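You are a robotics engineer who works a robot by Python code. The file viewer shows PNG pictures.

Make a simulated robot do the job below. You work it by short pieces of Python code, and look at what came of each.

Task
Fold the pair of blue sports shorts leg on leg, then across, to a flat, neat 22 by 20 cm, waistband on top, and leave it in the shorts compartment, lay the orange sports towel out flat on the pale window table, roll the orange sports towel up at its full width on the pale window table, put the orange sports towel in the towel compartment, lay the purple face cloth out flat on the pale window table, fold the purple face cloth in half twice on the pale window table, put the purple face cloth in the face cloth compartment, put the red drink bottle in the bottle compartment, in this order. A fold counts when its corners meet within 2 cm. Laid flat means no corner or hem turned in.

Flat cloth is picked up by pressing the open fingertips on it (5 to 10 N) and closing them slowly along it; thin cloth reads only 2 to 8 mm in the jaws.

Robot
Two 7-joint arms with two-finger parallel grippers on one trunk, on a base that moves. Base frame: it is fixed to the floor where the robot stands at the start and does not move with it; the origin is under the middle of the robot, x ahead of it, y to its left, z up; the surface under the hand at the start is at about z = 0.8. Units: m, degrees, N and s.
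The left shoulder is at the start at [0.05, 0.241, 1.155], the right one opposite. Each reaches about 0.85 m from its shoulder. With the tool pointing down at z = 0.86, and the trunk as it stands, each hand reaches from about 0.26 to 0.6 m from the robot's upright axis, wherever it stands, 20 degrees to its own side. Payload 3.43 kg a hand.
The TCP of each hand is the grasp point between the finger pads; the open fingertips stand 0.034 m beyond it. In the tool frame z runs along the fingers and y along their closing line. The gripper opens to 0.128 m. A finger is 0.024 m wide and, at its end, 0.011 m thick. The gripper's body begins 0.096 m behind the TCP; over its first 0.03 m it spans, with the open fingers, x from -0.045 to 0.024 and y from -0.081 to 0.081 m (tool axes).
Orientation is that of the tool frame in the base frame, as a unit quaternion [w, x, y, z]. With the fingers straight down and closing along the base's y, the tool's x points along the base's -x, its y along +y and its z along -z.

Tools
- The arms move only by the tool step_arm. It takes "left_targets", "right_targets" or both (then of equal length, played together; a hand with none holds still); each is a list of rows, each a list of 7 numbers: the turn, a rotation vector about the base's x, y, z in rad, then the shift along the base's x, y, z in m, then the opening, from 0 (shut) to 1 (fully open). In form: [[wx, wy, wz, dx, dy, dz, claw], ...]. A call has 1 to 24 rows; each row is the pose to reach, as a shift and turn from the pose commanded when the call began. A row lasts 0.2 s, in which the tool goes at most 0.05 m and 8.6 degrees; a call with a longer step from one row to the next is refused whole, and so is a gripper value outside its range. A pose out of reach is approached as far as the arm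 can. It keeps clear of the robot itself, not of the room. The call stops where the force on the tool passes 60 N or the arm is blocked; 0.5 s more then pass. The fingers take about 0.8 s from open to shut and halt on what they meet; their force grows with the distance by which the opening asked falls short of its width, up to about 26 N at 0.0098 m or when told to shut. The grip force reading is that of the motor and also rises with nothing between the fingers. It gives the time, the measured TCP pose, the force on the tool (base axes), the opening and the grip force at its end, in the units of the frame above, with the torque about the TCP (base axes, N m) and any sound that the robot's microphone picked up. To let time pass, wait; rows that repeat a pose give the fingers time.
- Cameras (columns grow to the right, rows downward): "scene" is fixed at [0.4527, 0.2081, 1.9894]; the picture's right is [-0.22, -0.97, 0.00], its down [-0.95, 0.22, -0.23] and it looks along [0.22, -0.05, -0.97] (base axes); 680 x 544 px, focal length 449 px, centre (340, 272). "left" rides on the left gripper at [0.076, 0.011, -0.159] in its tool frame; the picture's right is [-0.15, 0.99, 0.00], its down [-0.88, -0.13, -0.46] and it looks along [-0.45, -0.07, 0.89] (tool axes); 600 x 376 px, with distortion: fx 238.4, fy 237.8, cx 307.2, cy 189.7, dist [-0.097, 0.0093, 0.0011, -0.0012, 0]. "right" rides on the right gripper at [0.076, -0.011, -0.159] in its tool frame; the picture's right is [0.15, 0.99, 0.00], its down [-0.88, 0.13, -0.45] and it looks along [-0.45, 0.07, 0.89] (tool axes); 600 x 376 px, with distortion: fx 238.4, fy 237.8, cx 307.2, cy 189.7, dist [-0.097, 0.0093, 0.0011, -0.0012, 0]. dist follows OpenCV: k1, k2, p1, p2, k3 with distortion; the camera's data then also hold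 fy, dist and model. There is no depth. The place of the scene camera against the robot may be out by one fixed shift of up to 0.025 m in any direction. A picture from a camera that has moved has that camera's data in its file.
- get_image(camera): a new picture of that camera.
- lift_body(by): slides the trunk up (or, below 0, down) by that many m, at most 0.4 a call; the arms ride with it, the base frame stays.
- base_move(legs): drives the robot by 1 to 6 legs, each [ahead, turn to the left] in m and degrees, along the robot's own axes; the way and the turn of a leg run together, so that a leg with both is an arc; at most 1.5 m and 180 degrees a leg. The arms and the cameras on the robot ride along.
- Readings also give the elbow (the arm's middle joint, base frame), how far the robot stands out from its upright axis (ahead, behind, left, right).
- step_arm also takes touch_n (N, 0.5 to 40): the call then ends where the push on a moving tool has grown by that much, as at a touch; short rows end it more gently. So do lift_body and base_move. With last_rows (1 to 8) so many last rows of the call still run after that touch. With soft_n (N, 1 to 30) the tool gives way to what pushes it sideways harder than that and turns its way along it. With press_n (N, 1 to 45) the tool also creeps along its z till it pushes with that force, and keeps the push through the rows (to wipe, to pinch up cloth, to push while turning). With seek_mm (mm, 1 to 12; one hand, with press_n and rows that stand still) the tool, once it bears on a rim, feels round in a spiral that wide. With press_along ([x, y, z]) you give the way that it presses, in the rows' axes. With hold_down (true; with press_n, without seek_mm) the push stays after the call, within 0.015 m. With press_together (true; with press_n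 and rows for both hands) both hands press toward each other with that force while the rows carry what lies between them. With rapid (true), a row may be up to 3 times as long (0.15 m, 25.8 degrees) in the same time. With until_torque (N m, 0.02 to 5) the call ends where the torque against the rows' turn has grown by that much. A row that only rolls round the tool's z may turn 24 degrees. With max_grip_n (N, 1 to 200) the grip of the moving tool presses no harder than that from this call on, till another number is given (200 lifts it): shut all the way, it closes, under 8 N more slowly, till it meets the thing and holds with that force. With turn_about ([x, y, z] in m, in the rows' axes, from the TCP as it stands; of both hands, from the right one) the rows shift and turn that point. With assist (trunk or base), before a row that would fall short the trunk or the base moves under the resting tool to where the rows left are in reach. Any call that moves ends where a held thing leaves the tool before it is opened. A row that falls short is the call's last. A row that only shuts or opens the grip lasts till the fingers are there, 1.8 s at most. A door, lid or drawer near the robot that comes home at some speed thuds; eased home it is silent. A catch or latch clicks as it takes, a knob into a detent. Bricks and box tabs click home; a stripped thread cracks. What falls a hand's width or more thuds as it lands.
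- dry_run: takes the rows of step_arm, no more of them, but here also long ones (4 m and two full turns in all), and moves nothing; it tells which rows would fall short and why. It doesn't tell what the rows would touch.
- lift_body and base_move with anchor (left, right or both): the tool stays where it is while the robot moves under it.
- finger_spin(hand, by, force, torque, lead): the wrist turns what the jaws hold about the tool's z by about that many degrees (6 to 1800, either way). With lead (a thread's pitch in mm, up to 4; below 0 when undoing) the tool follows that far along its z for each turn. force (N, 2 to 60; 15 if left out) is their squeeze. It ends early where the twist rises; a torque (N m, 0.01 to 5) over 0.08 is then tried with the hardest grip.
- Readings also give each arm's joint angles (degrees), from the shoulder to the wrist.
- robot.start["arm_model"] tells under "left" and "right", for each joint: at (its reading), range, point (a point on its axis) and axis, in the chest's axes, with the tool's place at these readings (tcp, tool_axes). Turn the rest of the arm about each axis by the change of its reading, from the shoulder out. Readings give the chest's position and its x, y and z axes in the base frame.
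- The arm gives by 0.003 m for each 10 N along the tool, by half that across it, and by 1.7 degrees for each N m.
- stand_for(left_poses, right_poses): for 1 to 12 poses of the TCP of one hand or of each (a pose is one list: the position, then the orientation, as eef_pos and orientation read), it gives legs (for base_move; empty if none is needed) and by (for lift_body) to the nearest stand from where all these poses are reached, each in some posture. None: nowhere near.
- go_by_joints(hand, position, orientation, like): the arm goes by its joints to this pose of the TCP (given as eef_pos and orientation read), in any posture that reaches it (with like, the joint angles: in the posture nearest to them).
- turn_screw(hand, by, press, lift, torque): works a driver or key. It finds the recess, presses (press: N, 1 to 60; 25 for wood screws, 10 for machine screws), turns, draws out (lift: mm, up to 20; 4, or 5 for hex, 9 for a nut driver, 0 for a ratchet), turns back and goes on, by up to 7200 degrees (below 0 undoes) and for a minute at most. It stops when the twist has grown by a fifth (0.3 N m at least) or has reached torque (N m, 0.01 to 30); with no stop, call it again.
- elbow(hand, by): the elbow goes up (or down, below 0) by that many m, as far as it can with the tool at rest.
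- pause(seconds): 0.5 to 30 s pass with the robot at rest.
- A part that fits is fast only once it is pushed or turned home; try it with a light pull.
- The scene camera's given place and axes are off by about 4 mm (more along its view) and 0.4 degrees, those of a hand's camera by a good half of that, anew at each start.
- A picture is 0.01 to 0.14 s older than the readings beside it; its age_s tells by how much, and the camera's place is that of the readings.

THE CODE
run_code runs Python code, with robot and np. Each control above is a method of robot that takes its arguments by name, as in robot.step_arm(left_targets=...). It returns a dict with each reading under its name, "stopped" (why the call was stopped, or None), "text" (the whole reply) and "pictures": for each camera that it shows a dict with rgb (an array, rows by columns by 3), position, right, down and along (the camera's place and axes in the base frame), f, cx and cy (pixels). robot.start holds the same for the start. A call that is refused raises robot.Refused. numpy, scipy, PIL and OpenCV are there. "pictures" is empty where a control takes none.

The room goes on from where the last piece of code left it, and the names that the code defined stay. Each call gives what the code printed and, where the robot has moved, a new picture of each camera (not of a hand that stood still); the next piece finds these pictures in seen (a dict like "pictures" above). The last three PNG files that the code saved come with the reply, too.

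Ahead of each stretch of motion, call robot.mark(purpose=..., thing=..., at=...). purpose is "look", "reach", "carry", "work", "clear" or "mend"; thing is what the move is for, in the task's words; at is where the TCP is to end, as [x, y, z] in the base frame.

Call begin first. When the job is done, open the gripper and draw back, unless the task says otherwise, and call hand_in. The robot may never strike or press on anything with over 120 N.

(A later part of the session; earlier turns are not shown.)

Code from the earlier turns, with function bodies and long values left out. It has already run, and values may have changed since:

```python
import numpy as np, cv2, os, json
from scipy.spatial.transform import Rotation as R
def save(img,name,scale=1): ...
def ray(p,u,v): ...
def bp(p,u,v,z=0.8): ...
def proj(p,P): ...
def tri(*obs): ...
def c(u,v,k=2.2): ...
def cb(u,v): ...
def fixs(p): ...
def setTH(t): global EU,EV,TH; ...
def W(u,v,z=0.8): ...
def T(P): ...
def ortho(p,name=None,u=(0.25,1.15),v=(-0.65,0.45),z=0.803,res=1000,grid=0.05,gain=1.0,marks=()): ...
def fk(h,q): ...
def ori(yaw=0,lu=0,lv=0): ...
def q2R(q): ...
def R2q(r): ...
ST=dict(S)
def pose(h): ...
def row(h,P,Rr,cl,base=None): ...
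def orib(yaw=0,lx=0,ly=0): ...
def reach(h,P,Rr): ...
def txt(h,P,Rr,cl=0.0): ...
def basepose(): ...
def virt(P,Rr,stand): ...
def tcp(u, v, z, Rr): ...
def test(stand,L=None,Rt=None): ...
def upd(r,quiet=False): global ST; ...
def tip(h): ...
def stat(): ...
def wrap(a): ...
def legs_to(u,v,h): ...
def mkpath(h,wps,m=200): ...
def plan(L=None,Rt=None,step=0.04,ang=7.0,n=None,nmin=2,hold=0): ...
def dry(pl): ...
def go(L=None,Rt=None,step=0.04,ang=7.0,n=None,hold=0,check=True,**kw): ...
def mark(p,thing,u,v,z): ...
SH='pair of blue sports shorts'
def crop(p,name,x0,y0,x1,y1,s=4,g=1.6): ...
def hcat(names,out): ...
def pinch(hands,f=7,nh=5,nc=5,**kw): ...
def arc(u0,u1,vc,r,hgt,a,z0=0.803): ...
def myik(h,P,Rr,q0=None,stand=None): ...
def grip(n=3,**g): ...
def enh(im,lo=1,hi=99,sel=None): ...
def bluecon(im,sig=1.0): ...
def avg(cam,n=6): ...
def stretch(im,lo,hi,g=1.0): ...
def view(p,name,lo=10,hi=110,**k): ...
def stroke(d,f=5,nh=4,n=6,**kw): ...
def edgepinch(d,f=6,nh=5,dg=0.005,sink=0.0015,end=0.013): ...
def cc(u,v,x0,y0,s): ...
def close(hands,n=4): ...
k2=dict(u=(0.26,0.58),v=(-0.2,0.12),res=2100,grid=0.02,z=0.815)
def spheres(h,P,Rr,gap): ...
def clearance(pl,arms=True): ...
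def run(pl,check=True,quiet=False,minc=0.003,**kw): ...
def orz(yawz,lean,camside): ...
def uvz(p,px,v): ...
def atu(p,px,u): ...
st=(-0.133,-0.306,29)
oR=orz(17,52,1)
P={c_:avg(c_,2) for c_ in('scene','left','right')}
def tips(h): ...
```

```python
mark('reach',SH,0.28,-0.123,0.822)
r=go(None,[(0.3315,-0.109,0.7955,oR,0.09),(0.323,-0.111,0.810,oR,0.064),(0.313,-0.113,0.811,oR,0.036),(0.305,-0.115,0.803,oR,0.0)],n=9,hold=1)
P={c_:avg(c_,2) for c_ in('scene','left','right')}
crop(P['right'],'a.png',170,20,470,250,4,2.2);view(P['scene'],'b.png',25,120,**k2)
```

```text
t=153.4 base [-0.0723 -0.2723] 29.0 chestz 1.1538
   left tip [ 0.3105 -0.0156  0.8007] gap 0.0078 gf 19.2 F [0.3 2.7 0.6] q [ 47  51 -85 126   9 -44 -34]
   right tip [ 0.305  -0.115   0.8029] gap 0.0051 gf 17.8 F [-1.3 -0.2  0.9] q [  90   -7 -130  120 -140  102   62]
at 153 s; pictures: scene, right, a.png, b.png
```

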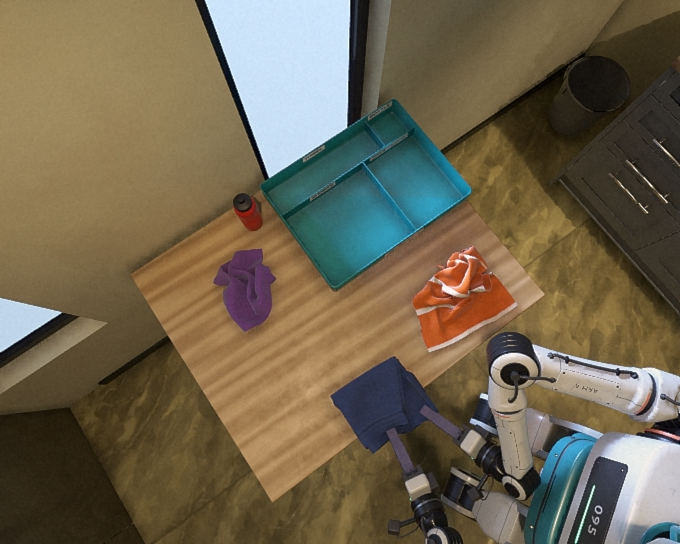

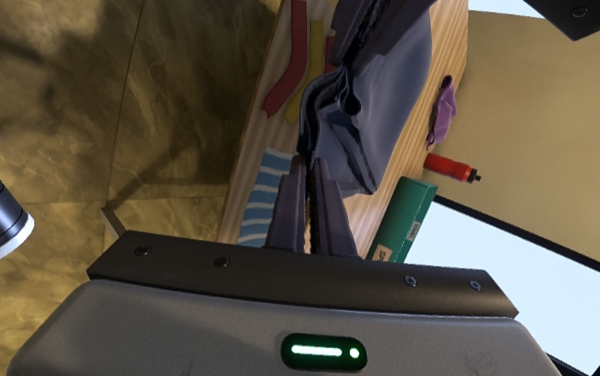

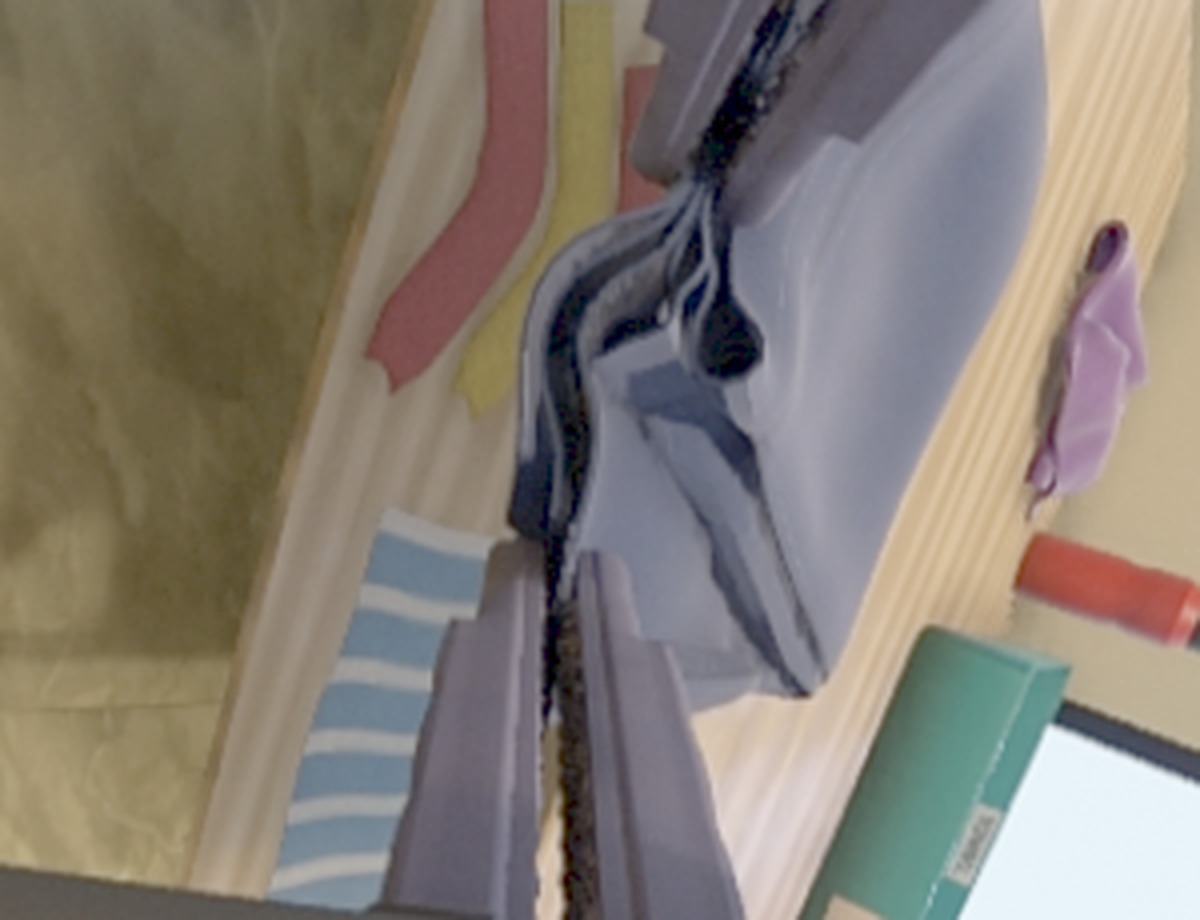

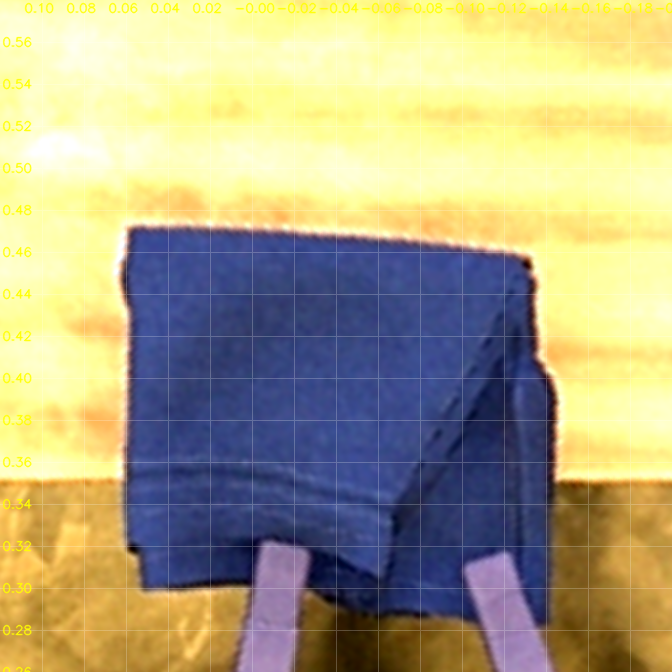

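```python
oL2=orz(-12,67,1)
mark('reach',SH,0.305,-0.01,0.815)
pl_=plan([(0.315,-0.016,0.80,orz(-12,60,1),0.09),(0.322,-0.016,0.799,oL2,0.09),(0.341,-0.018,0.799,oL2,0.09),(0.341,-0.018,0.808,oL2,0.05),(0.336,-0.018,0.803,oL2,0.0)],None,step=0.01,ang=4,hold=1)
print(len(pl_['left']));r=run(pl_)
P={c_:avg(c_,2) for c_ in('scene','left','right')}
crop(P['right'],'a.png',170,0,470,230,4,2.2);crop(P['left'],'b.png',170,30,470,260,4,2.2);view(P['scene'],'c.png',25,120,**k2)
```

```text
11
t=156.6 base [-0.0723 -0.2723] 29.0 chestz 1.1538
   left tip [ 0.3354 -0.0187  0.803 ] gap 0.0294 gf 0.1 F [0.8 2.8 0.9] q [ 32  48 -76 118 -16 -30 -23]
   right tip [ 0.3051 -0.115   0.803 ] gap 0.0051 gf 17.2 F [-1.3 -0.3  1. ] q [  90   -7 -130  120 -140  102   62]
at 157 s; pictures: scene, left, a.png, b.png, c.png
```

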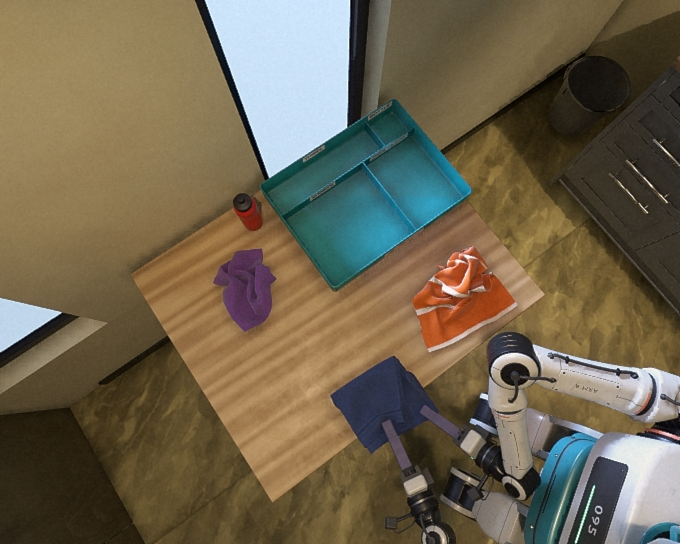

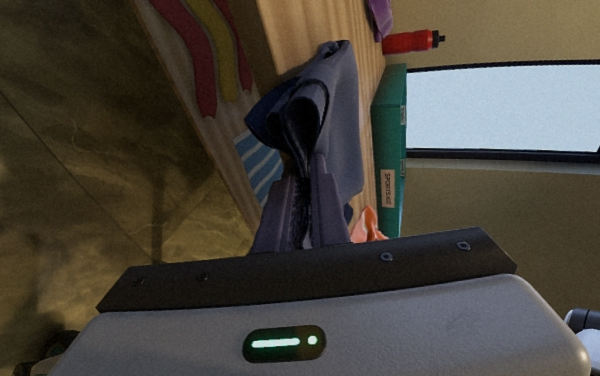

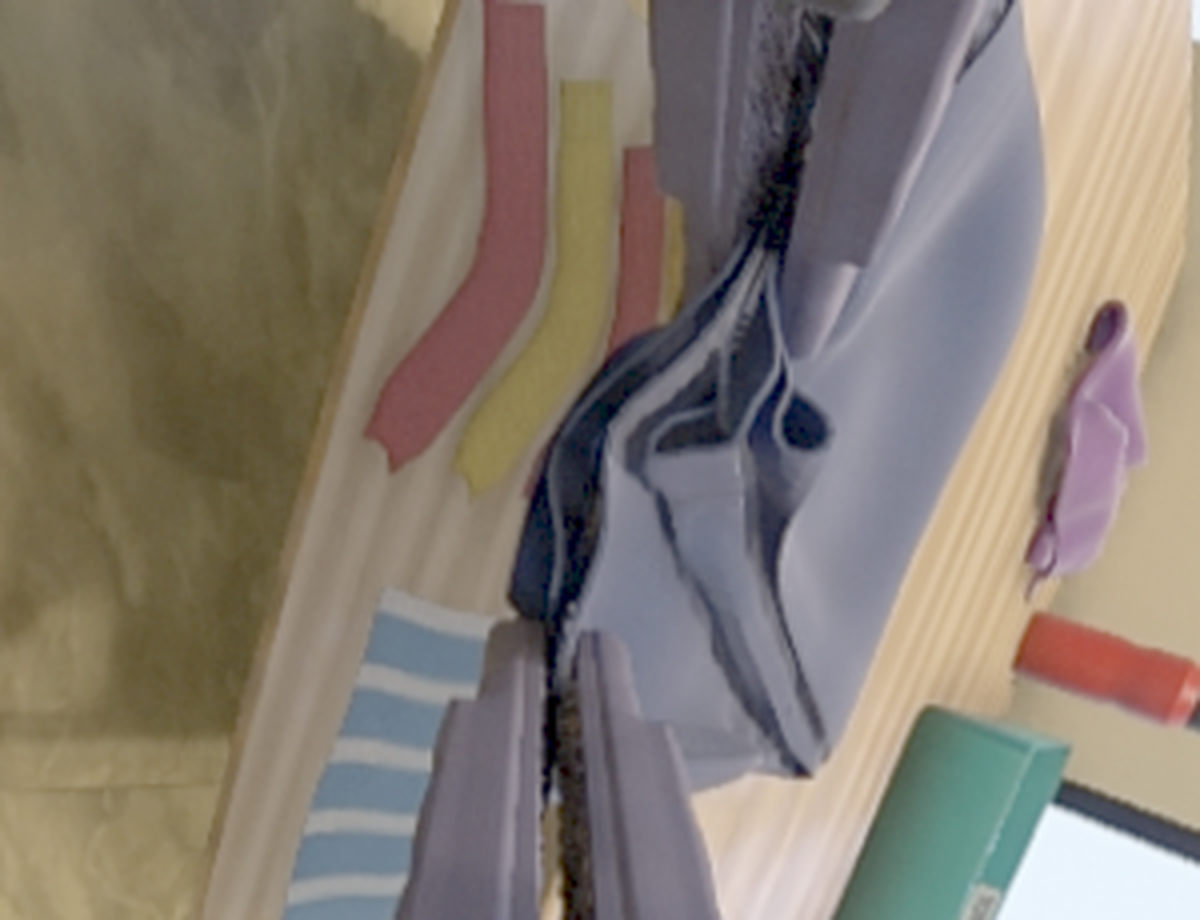

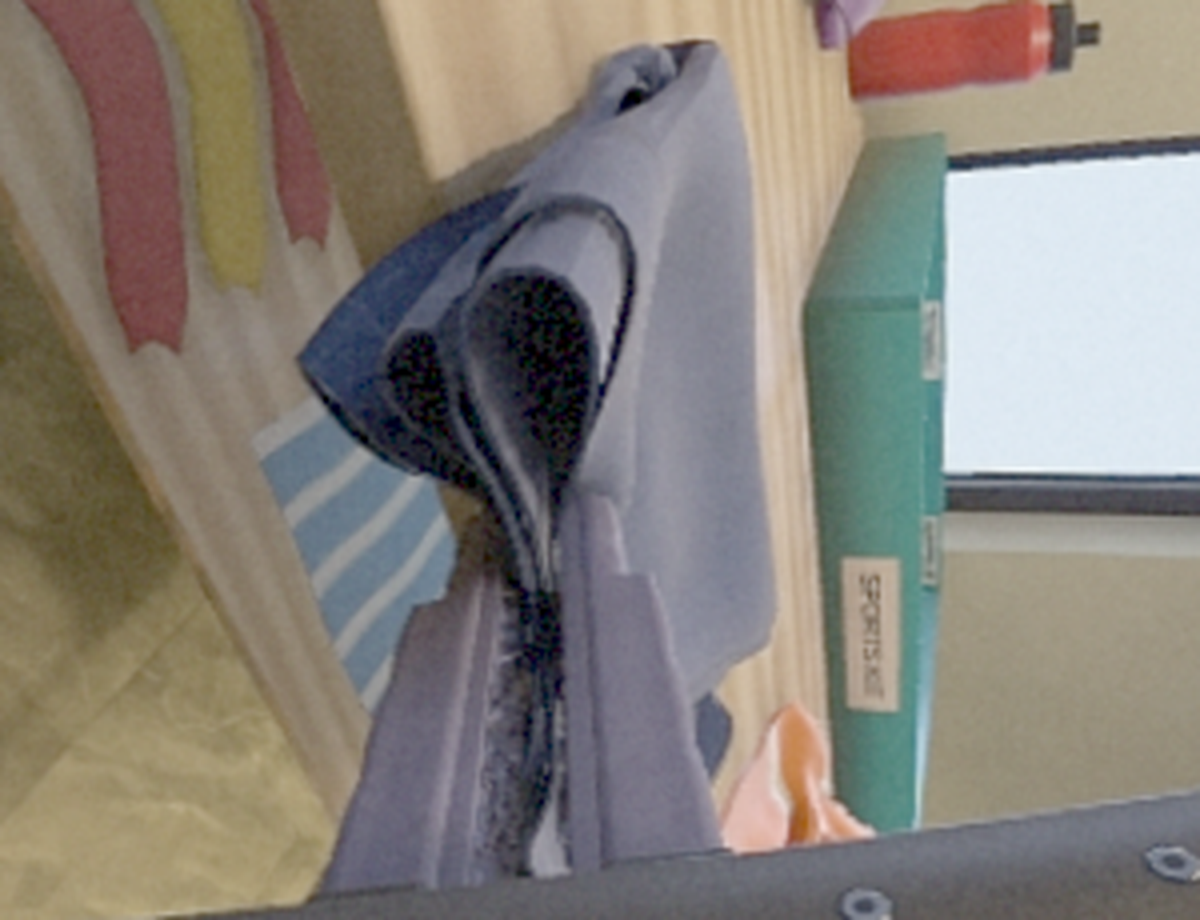

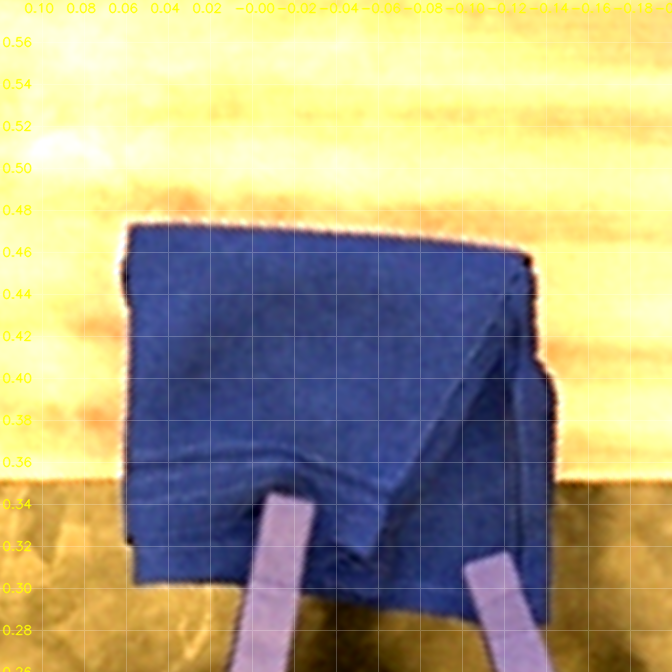

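```python
def pk(u,v,z,phi,lean,yaw=0,gl=0,gr=0,dl=0):
    """left tip at (u,v,z); phi: slope of the folded shorts; both hands' waypoints"""
    c_,s_=np.cos(np.radians(phi)),np.sin(np.radians(phi))
    Rz=R.from_rotvec([0,0,np.radians(yaw)]);off=Rz.apply([-0.024*c_,-0.099,0.024*s_])
    rot=lambda l0,l:R.from_rotvec(np.radians(l0-l)*EV)
    oL_=Rz*rot(67,lean+dl)*orz(-10,67,1);oR_=Rz*rot(52,lean)*orz(19,52,1)
    return (u,v,z,oL_,gl),(u+off[0],v+off[1],z+off[2],oR_,gr)
def gopk(ws,**k):
    w=[pk(*x) for x in ws];return go([a for a,b in w],[b for a,b in w],**k)
mark('carry',SH,0.42,-0.02,1.07)
r=gopk([(0.35,-0.018,0.85,20,50,0,0,0,10),(0.39,-0.018,0.91,50,45,0,0,0,4),(0.425,-0.018,0.97,80,40),(0.44,-0.018,1.04,85,38)],step=0.022,ang=5)
P={c_:avg(c_,1) for c_ in('scene','left','right')}
crop(P['right'],'a.png',130,0,430,230,4,2.2);crop(P['left'],'b.png',130,30,430,260,4,2.2)
```

```text
t=160.5 base [-0.0723 -0.2723] 29.0 chestz 1.1537
   left tip [ 0.4401 -0.0182  1.0404] gap 0.0087 gf 26.2 F [ 0.1  1.7 -1.5] q [ 91  26 -73  97  75 -72 -54]
   right tip [ 0.437  -0.117   1.0647] gap 0.0051 gf 16.9 F [-1.6  1.7 -2.1] q [ 125   31 -104  116 -100   80    8]
at 161 s; pictures: scene, right, left, a.png, b.png
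```

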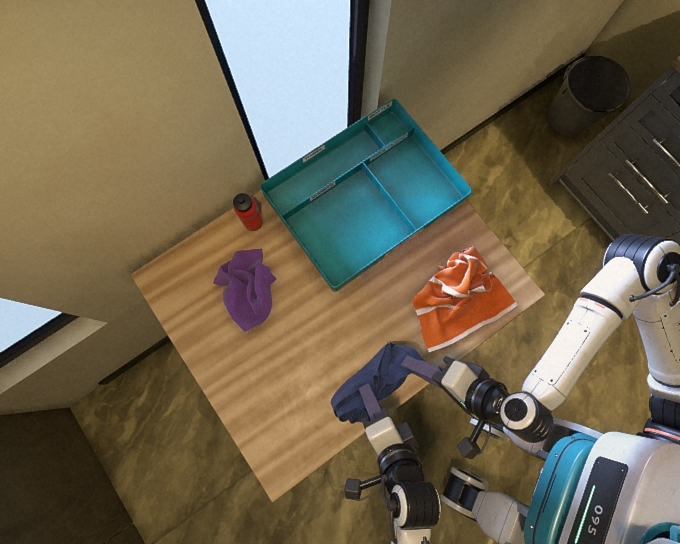

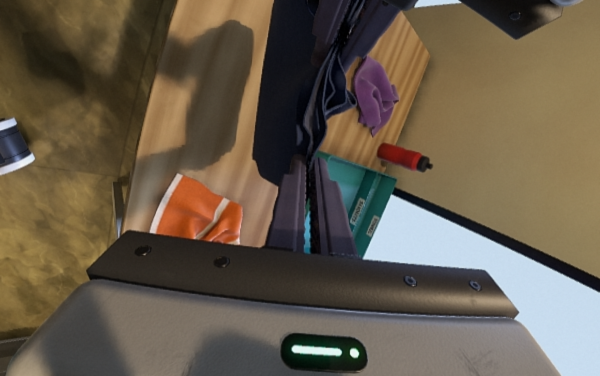

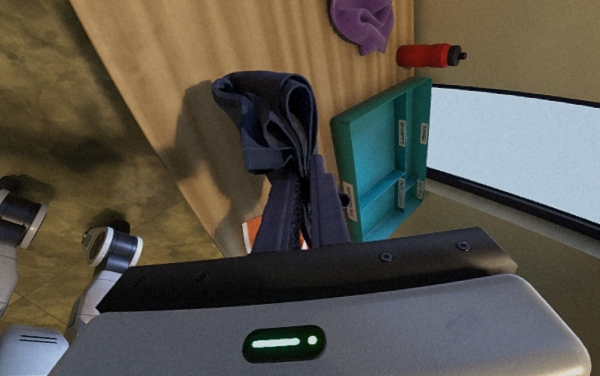

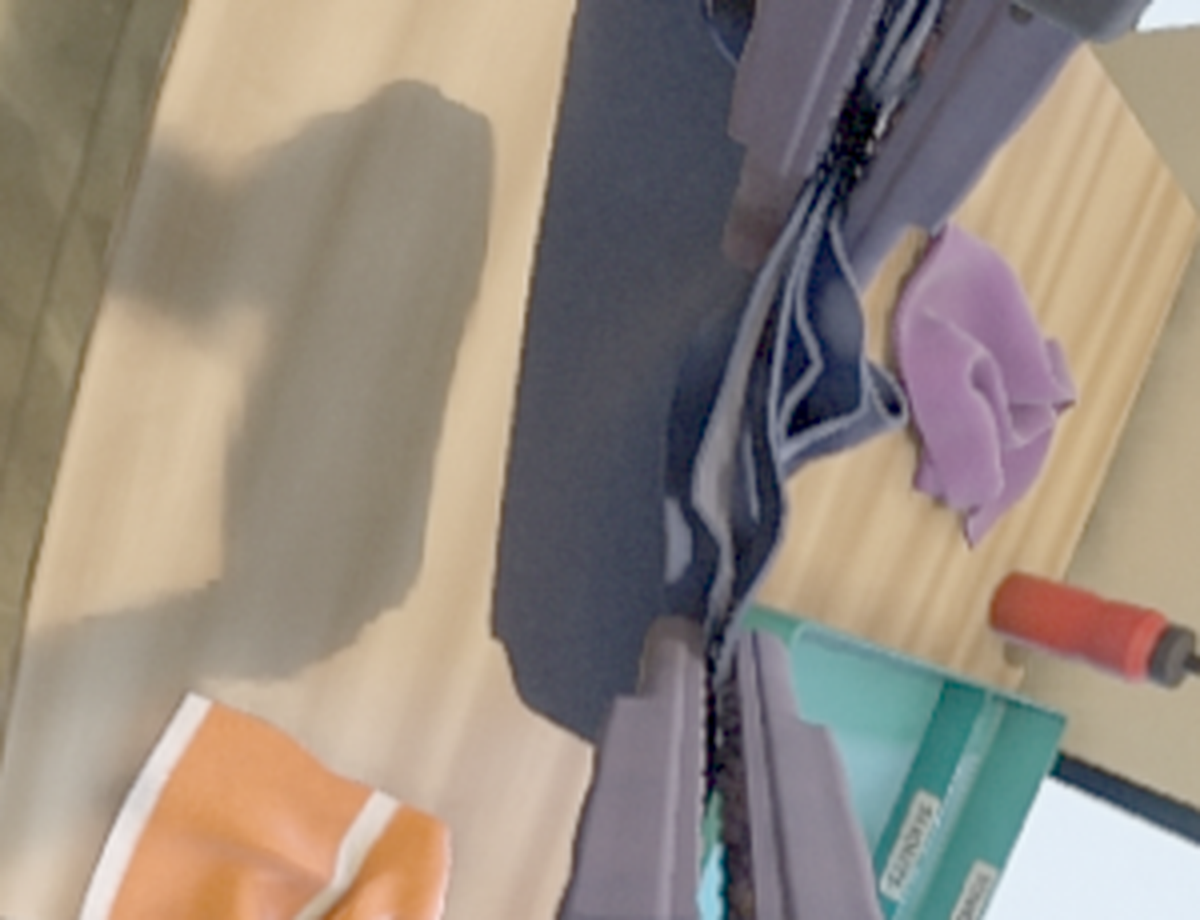

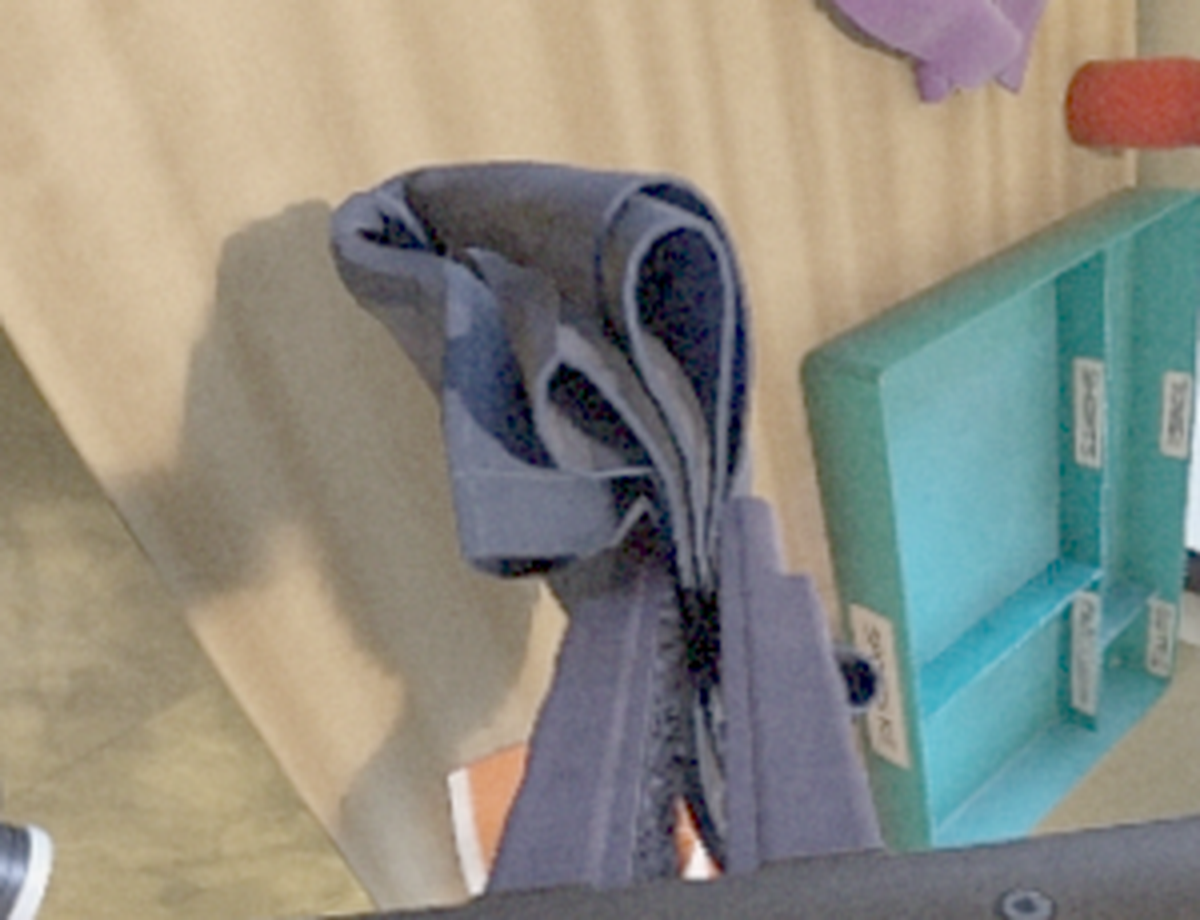

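```python
mark('carry',SH,0.84,-0.205,1.03)
r=upd(robot.base_move(legs=[[0.19,-27]]))
r=gopk([(0.70,-0.19,1.045,85,40,-12),(0.80,-0.2,1.04,85,42,-2),(0.865,-0.203,1.01,85,42,0)],step=0.025,ang=4)
P={c_:avg(c_,1) for c_ in('scene','left','right')}
crop(P['right'],'a.png',130,0,430,230,4,2.2);crop(P['left'],'b.png',130,30,430,260,4,2.2)
view(P['scene'],'c.png',15,160,u=(0.64,1.0),v=(-0.44,-0.04),res=2500,grid=0.02,z=0.86)
```

```text
t=163.6 base [ 0.1087 -0.2247] 1.8 chestz 1.1541
   left tip [ 0.6814 -0.2292  1.04  ] gap 0.0087 gf 25.9 F [ 0.7 -0.1 -0.4] q [ 90  26 -73  97  75 -72 -54]
   right tip [ 0.6336 -0.3161  1.0643] gap 0.0051 gf 17.4 F [-1.4  1.4  0.6] q [ 125   31 -104  116 -101   80    8]
t=167.8 base [ 0.109  -0.2247] 1.8 chestz 1.1542
   left tip [ 0.865  -0.2029  1.0099] gap 0.0087 gf 26.2 F [ 0.4 -0.2 -1.6] q [ 90   5 -77  53  59 -64 -49]
   right tip [ 0.8631 -0.3015  1.0337] gap 0.0051 gf 16.4 F [-1.   1.1  1.5] q [ 104   22 -101   64  -93   51  -59]
at 170 s; pictures: scene, right, left, a.png, b.png, c.png
```

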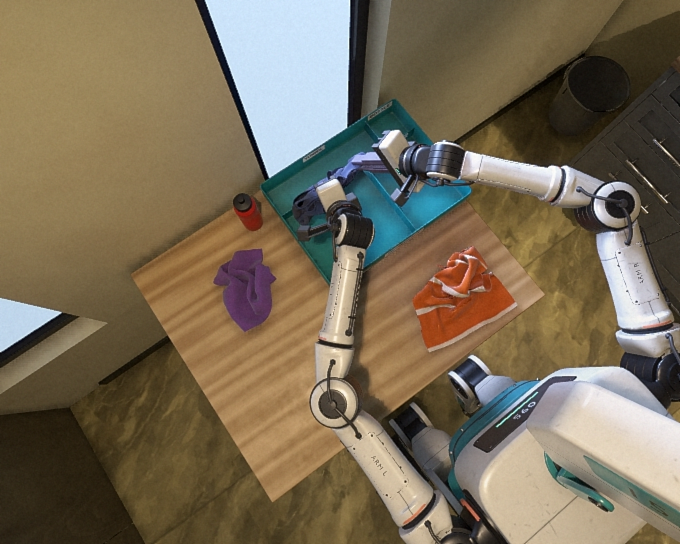

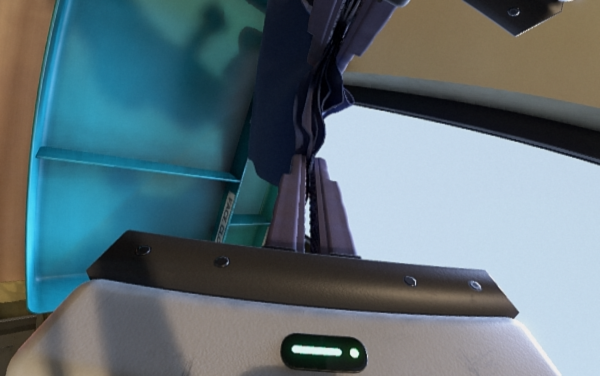

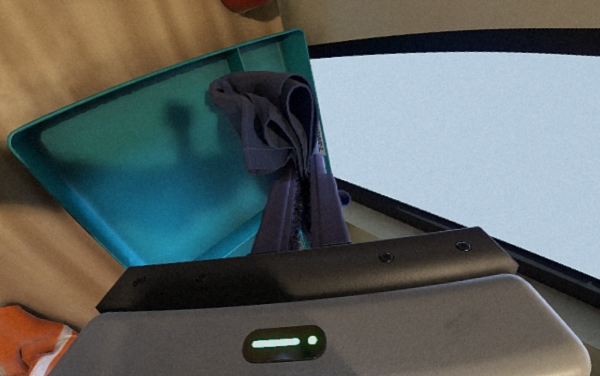

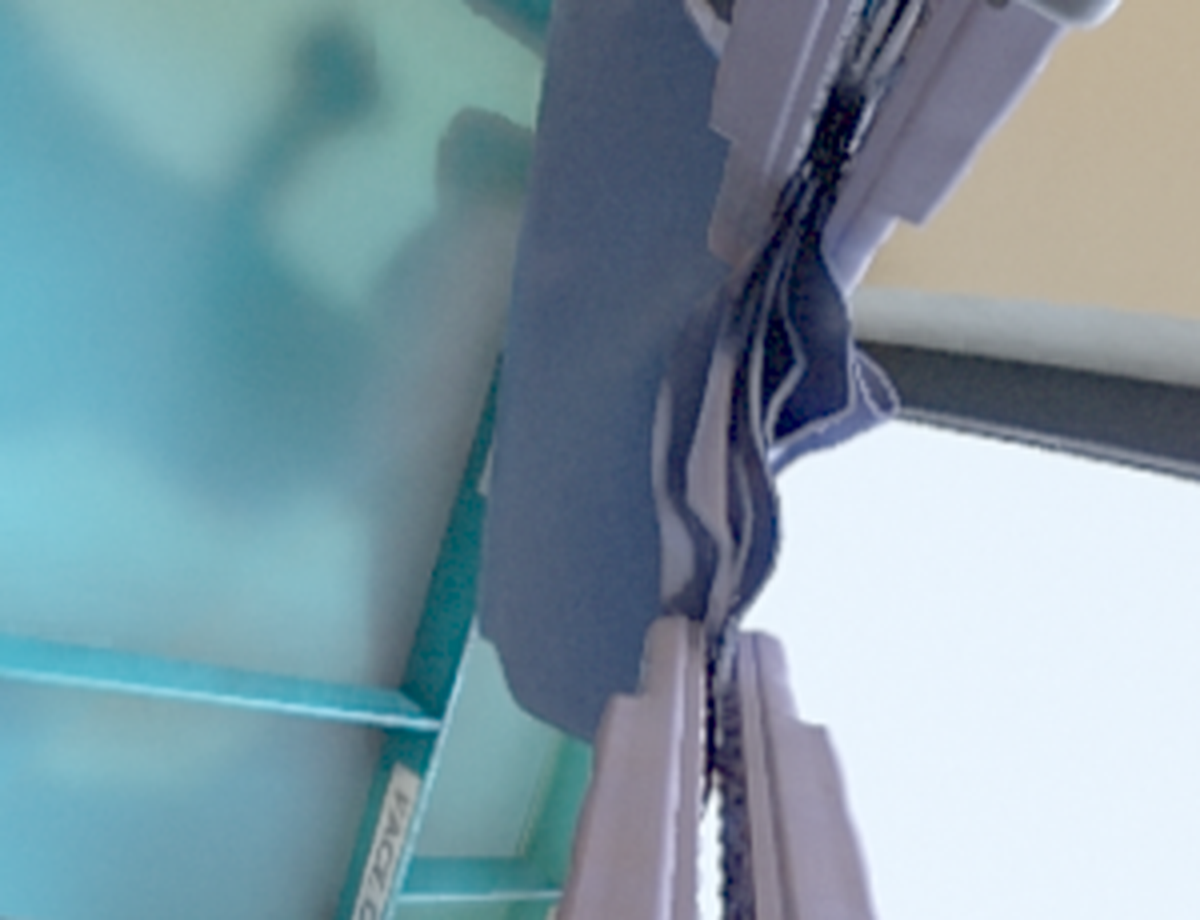

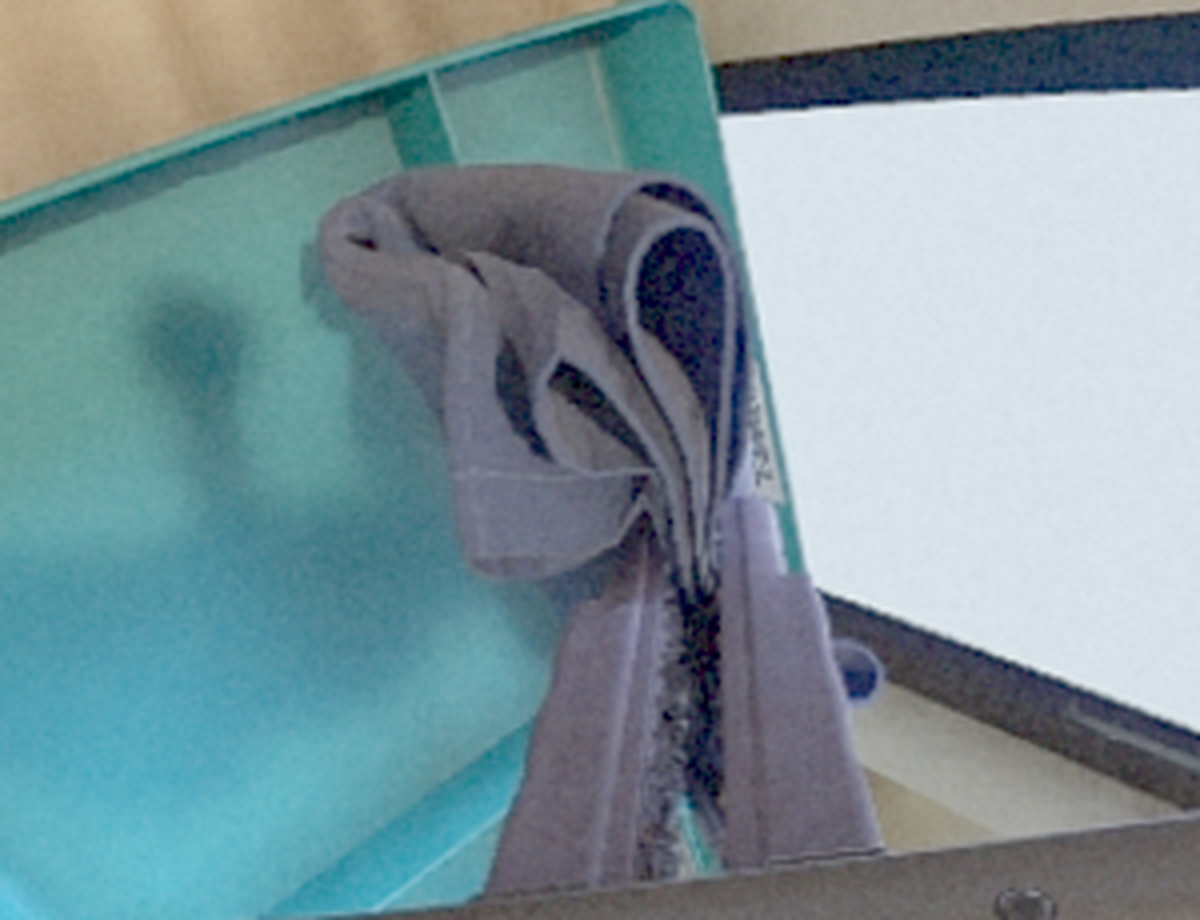

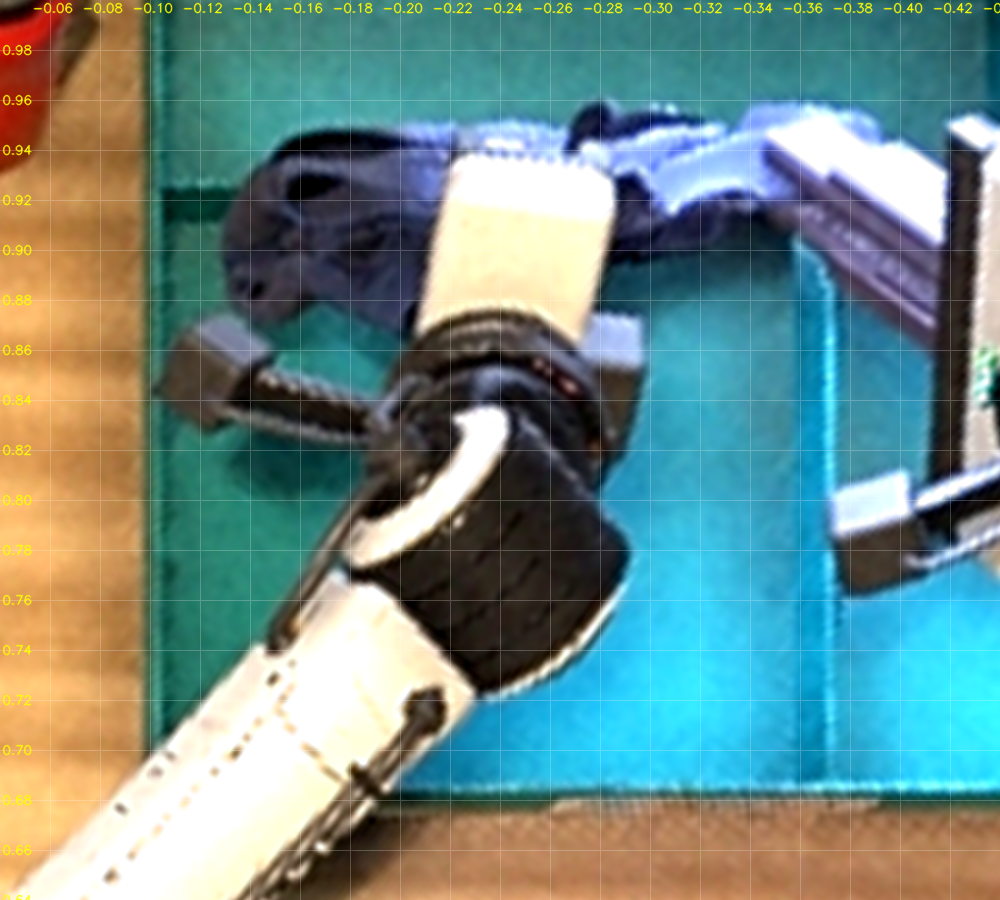

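```python
mark('carry',SH,0.78,-0.2,0.90)
r=gopk([(0.866,-0.2,0.965,85,42),(0.858,-0.199,0.935,78,43),(0.825,-0.198,0.905,55,45),(0.80,-0.198,0.872,35,46,0,0,0,4)],step=0.016,ang=4)
P={c_:avg(c_,1) for c_ in('scene','left','right')}
crop(P['right'],'a.png',130,0,430,230,4,2.2);crop(P['left'],'b.png',170,30,470,260,4,2.2)
view(P['scene'],'c.png',15,160,u=(0.64,1.0),v=(-0.44,-0.04),res=2500,grid=0.02,z=0.82)
```

```text
t=172.7 base [ 0.109  -0.2247] 1.8 chestz 1.1537
   left tip [ 0.7997 -0.1986  0.8717] gap 0.0087 gf 26.1 F [ 0.1  0.5 -0.7] q [ 75  17 -88  82  31 -58 -20]
   right tip [ 0.7803 -0.2977  0.8857] gap 0.0051 gf 17.0 F [-0.1  2.5  0.9] q [  94   33 -110   93 -131   42  -22]
at 173 s; pictures: scene, right, left, a.png, b.png, c.png
```

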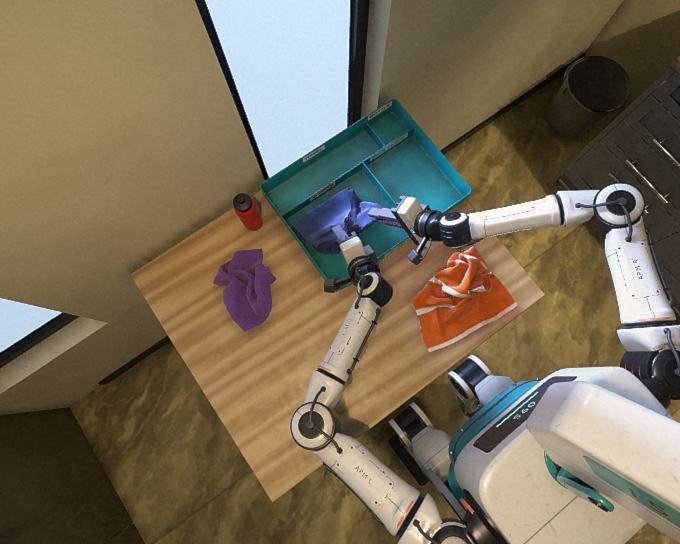

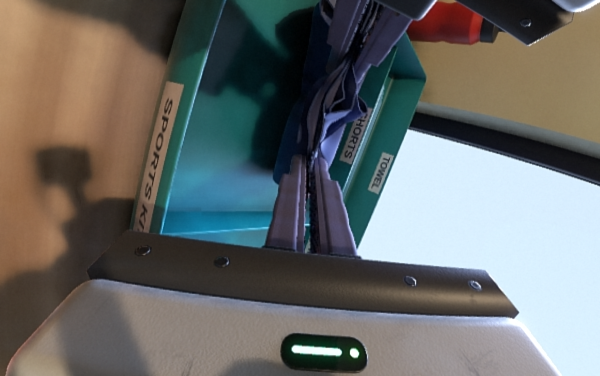

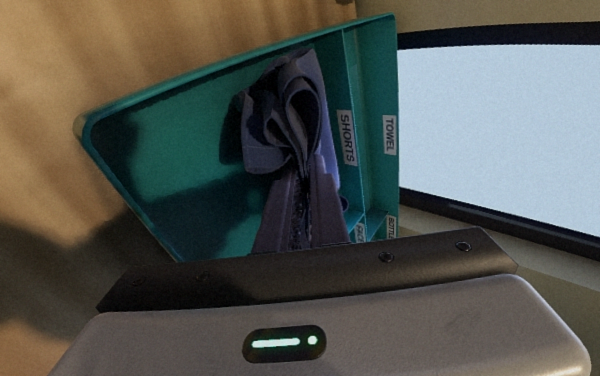

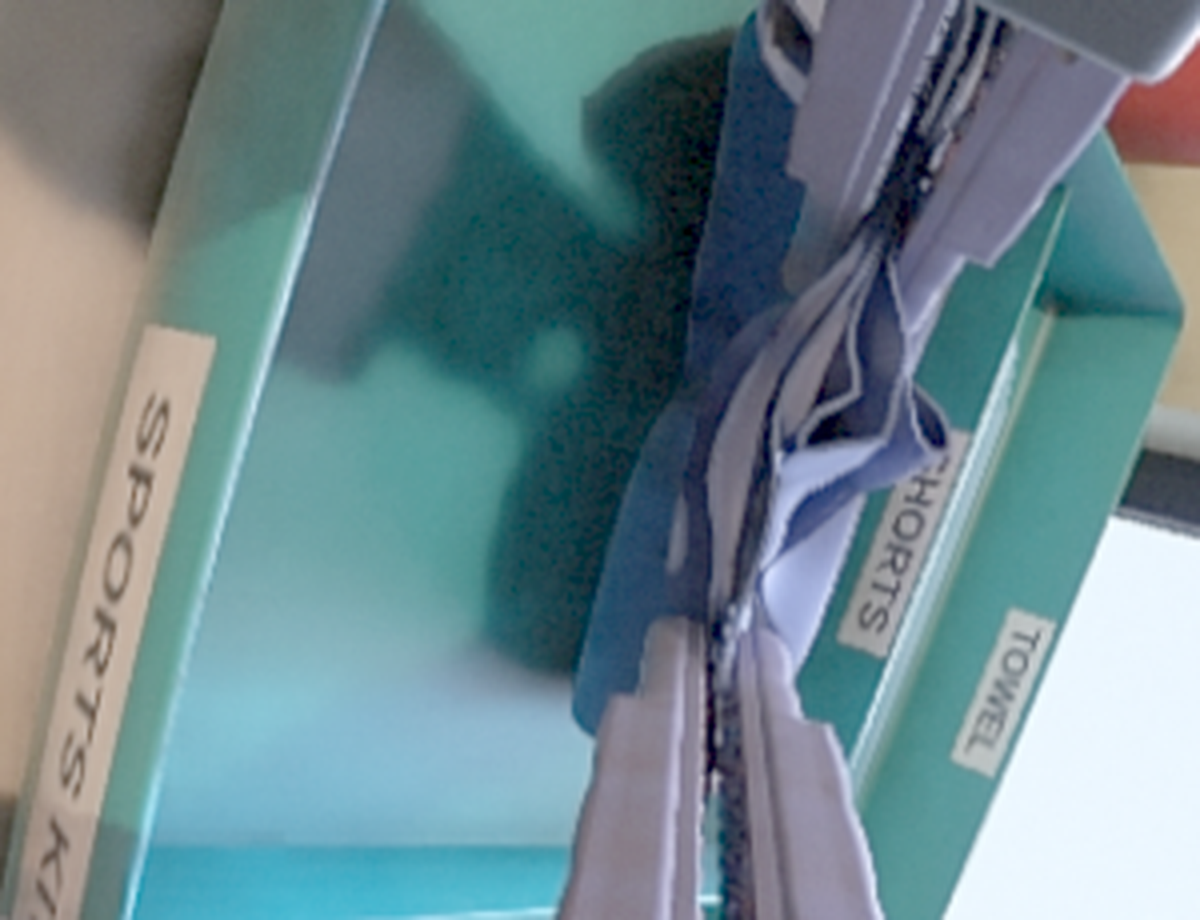

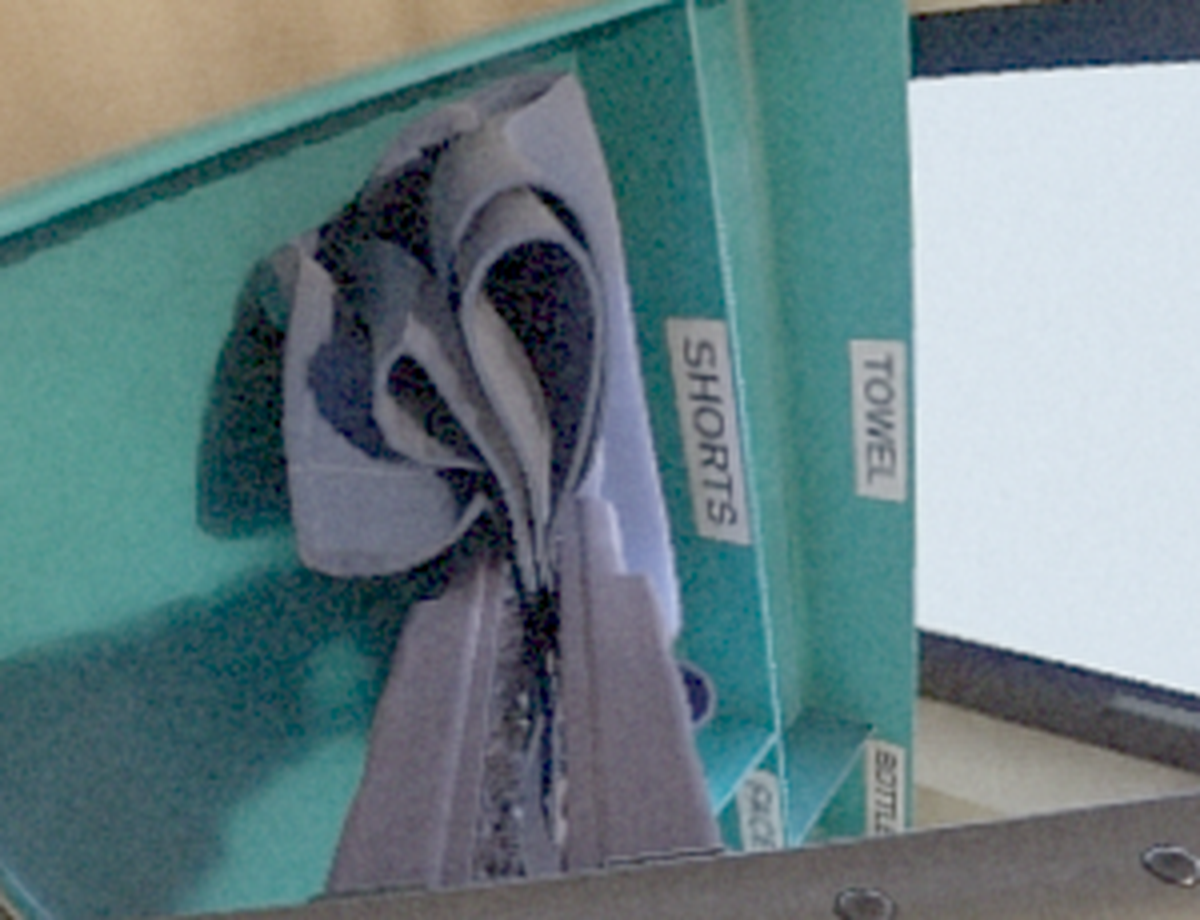

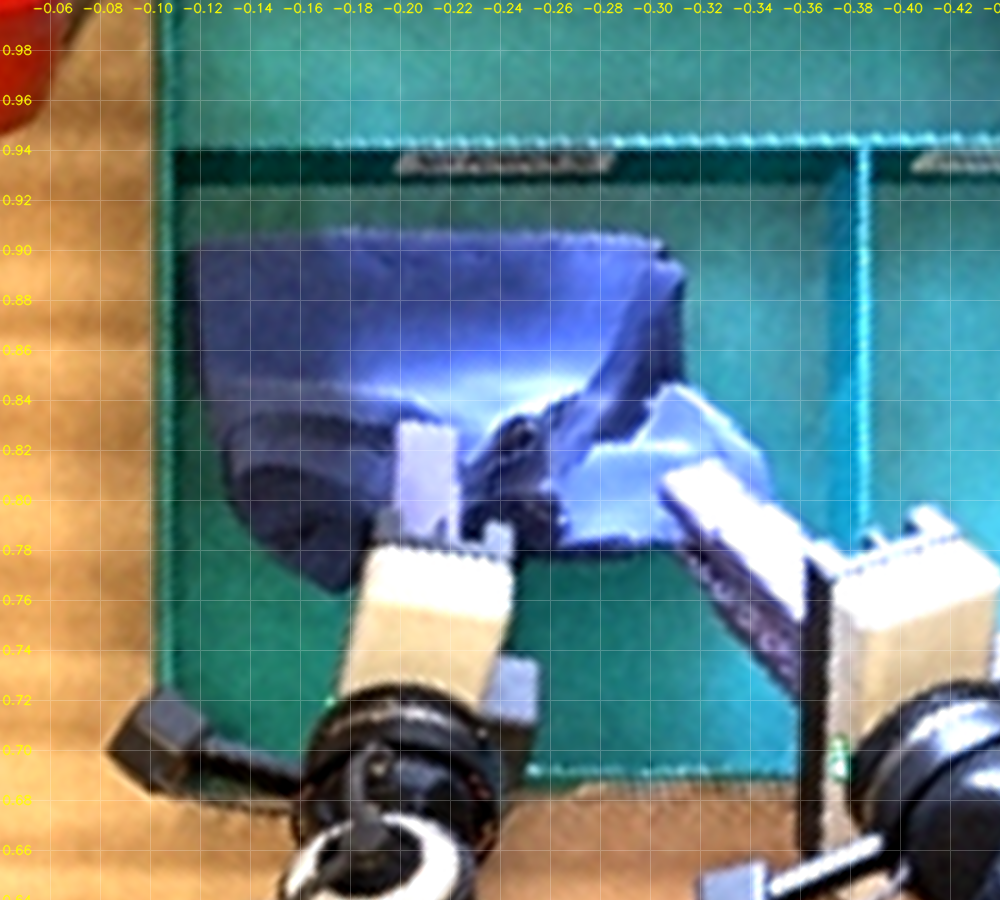

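```python
def spx(u,v,z): return tuple(proj(fixs(P['scene']),W(u,v,z)))
for n,s,l in(('corner',(0.763,-0.175),(305,555)),('corner2',(0.763,-0.175),(345,577)),('waistloop',(0.80,-0.135),(520,242))):
    X,e=tri((fixs(P['scene']),*spx(*s,0.82)),(P['left'],*cc(*l,170,30,4)));print(n,T(X),np.round(e,4))
print(tips('left'));print(tips('right'));print(T(P['left']['position']))
```

```text
corner [ 0.7519 -0.1695  0.8619] [0.0019 0.0019]
corner2 [ 0.7474 -0.1667  0.8803] [0.0022 0.0022]
waistloop [ 0.7778 -0.1248  0.9046] [0.0004 0.0004]
[array([ 0.8045, -0.1871,  0.8744]), array([ 0.8005, -0.2107,  0.8756]), array([ 0.7989, -0.1864,  0.8678]), array([ 0.7949, -0.2101,  0.8689])]
[array([ 0.778 , -0.2859,  0.888 ]), array([ 0.7859, -0.3085,  0.887 ]), array([ 0.7747, -0.2869,  0.8843]), array([ 0.7825, -0.3096,  0.8834])]
[ 0.6757 -0.0938  1.0008]
at 173 s; pictures: none, as the robot has not moved
```

```python
mark('carry',SH,0.755,-0.215,0.855)
r=gopk([(0.787,-0.206,0.848,20,42,0,0,0,6),(0.779,-0.218,0.826,5,38,0,0,0,8)],step=0.009,ang=3)
P={c_:avg(c_,1) for c_ in('scene','left','right')}
crop(P['right'],'a.png',170,0,470,230,4,2.2);crop(P['left'],'b.png',170,30,470,260,4,2.4)
view(P['scene'],'c.png',15,160,u=(0.64,1.0),v=(-0.44,-0.04),res=2500,grid=0.02,z=0.82)
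```

```text
t=175.1 base [ 0.109  -0.2247] 1.8 chestz 1.1552
   left tip [ 0.7797 -0.2171  0.8266] gap 0.0087 gf 26.3 F [1.4 0.5 0.6] q [ 71  14 -89  79  30 -58 -18]
   right tip [ 0.7552 -0.3166  0.8278] gap 0.0051 gf 16.9 F [-2.4  1.2  0.2] q [  91   34 -112   92 -124   40  -27]
at 175 s; pictures: scene, right, left, a.png, b.png, c.png
```

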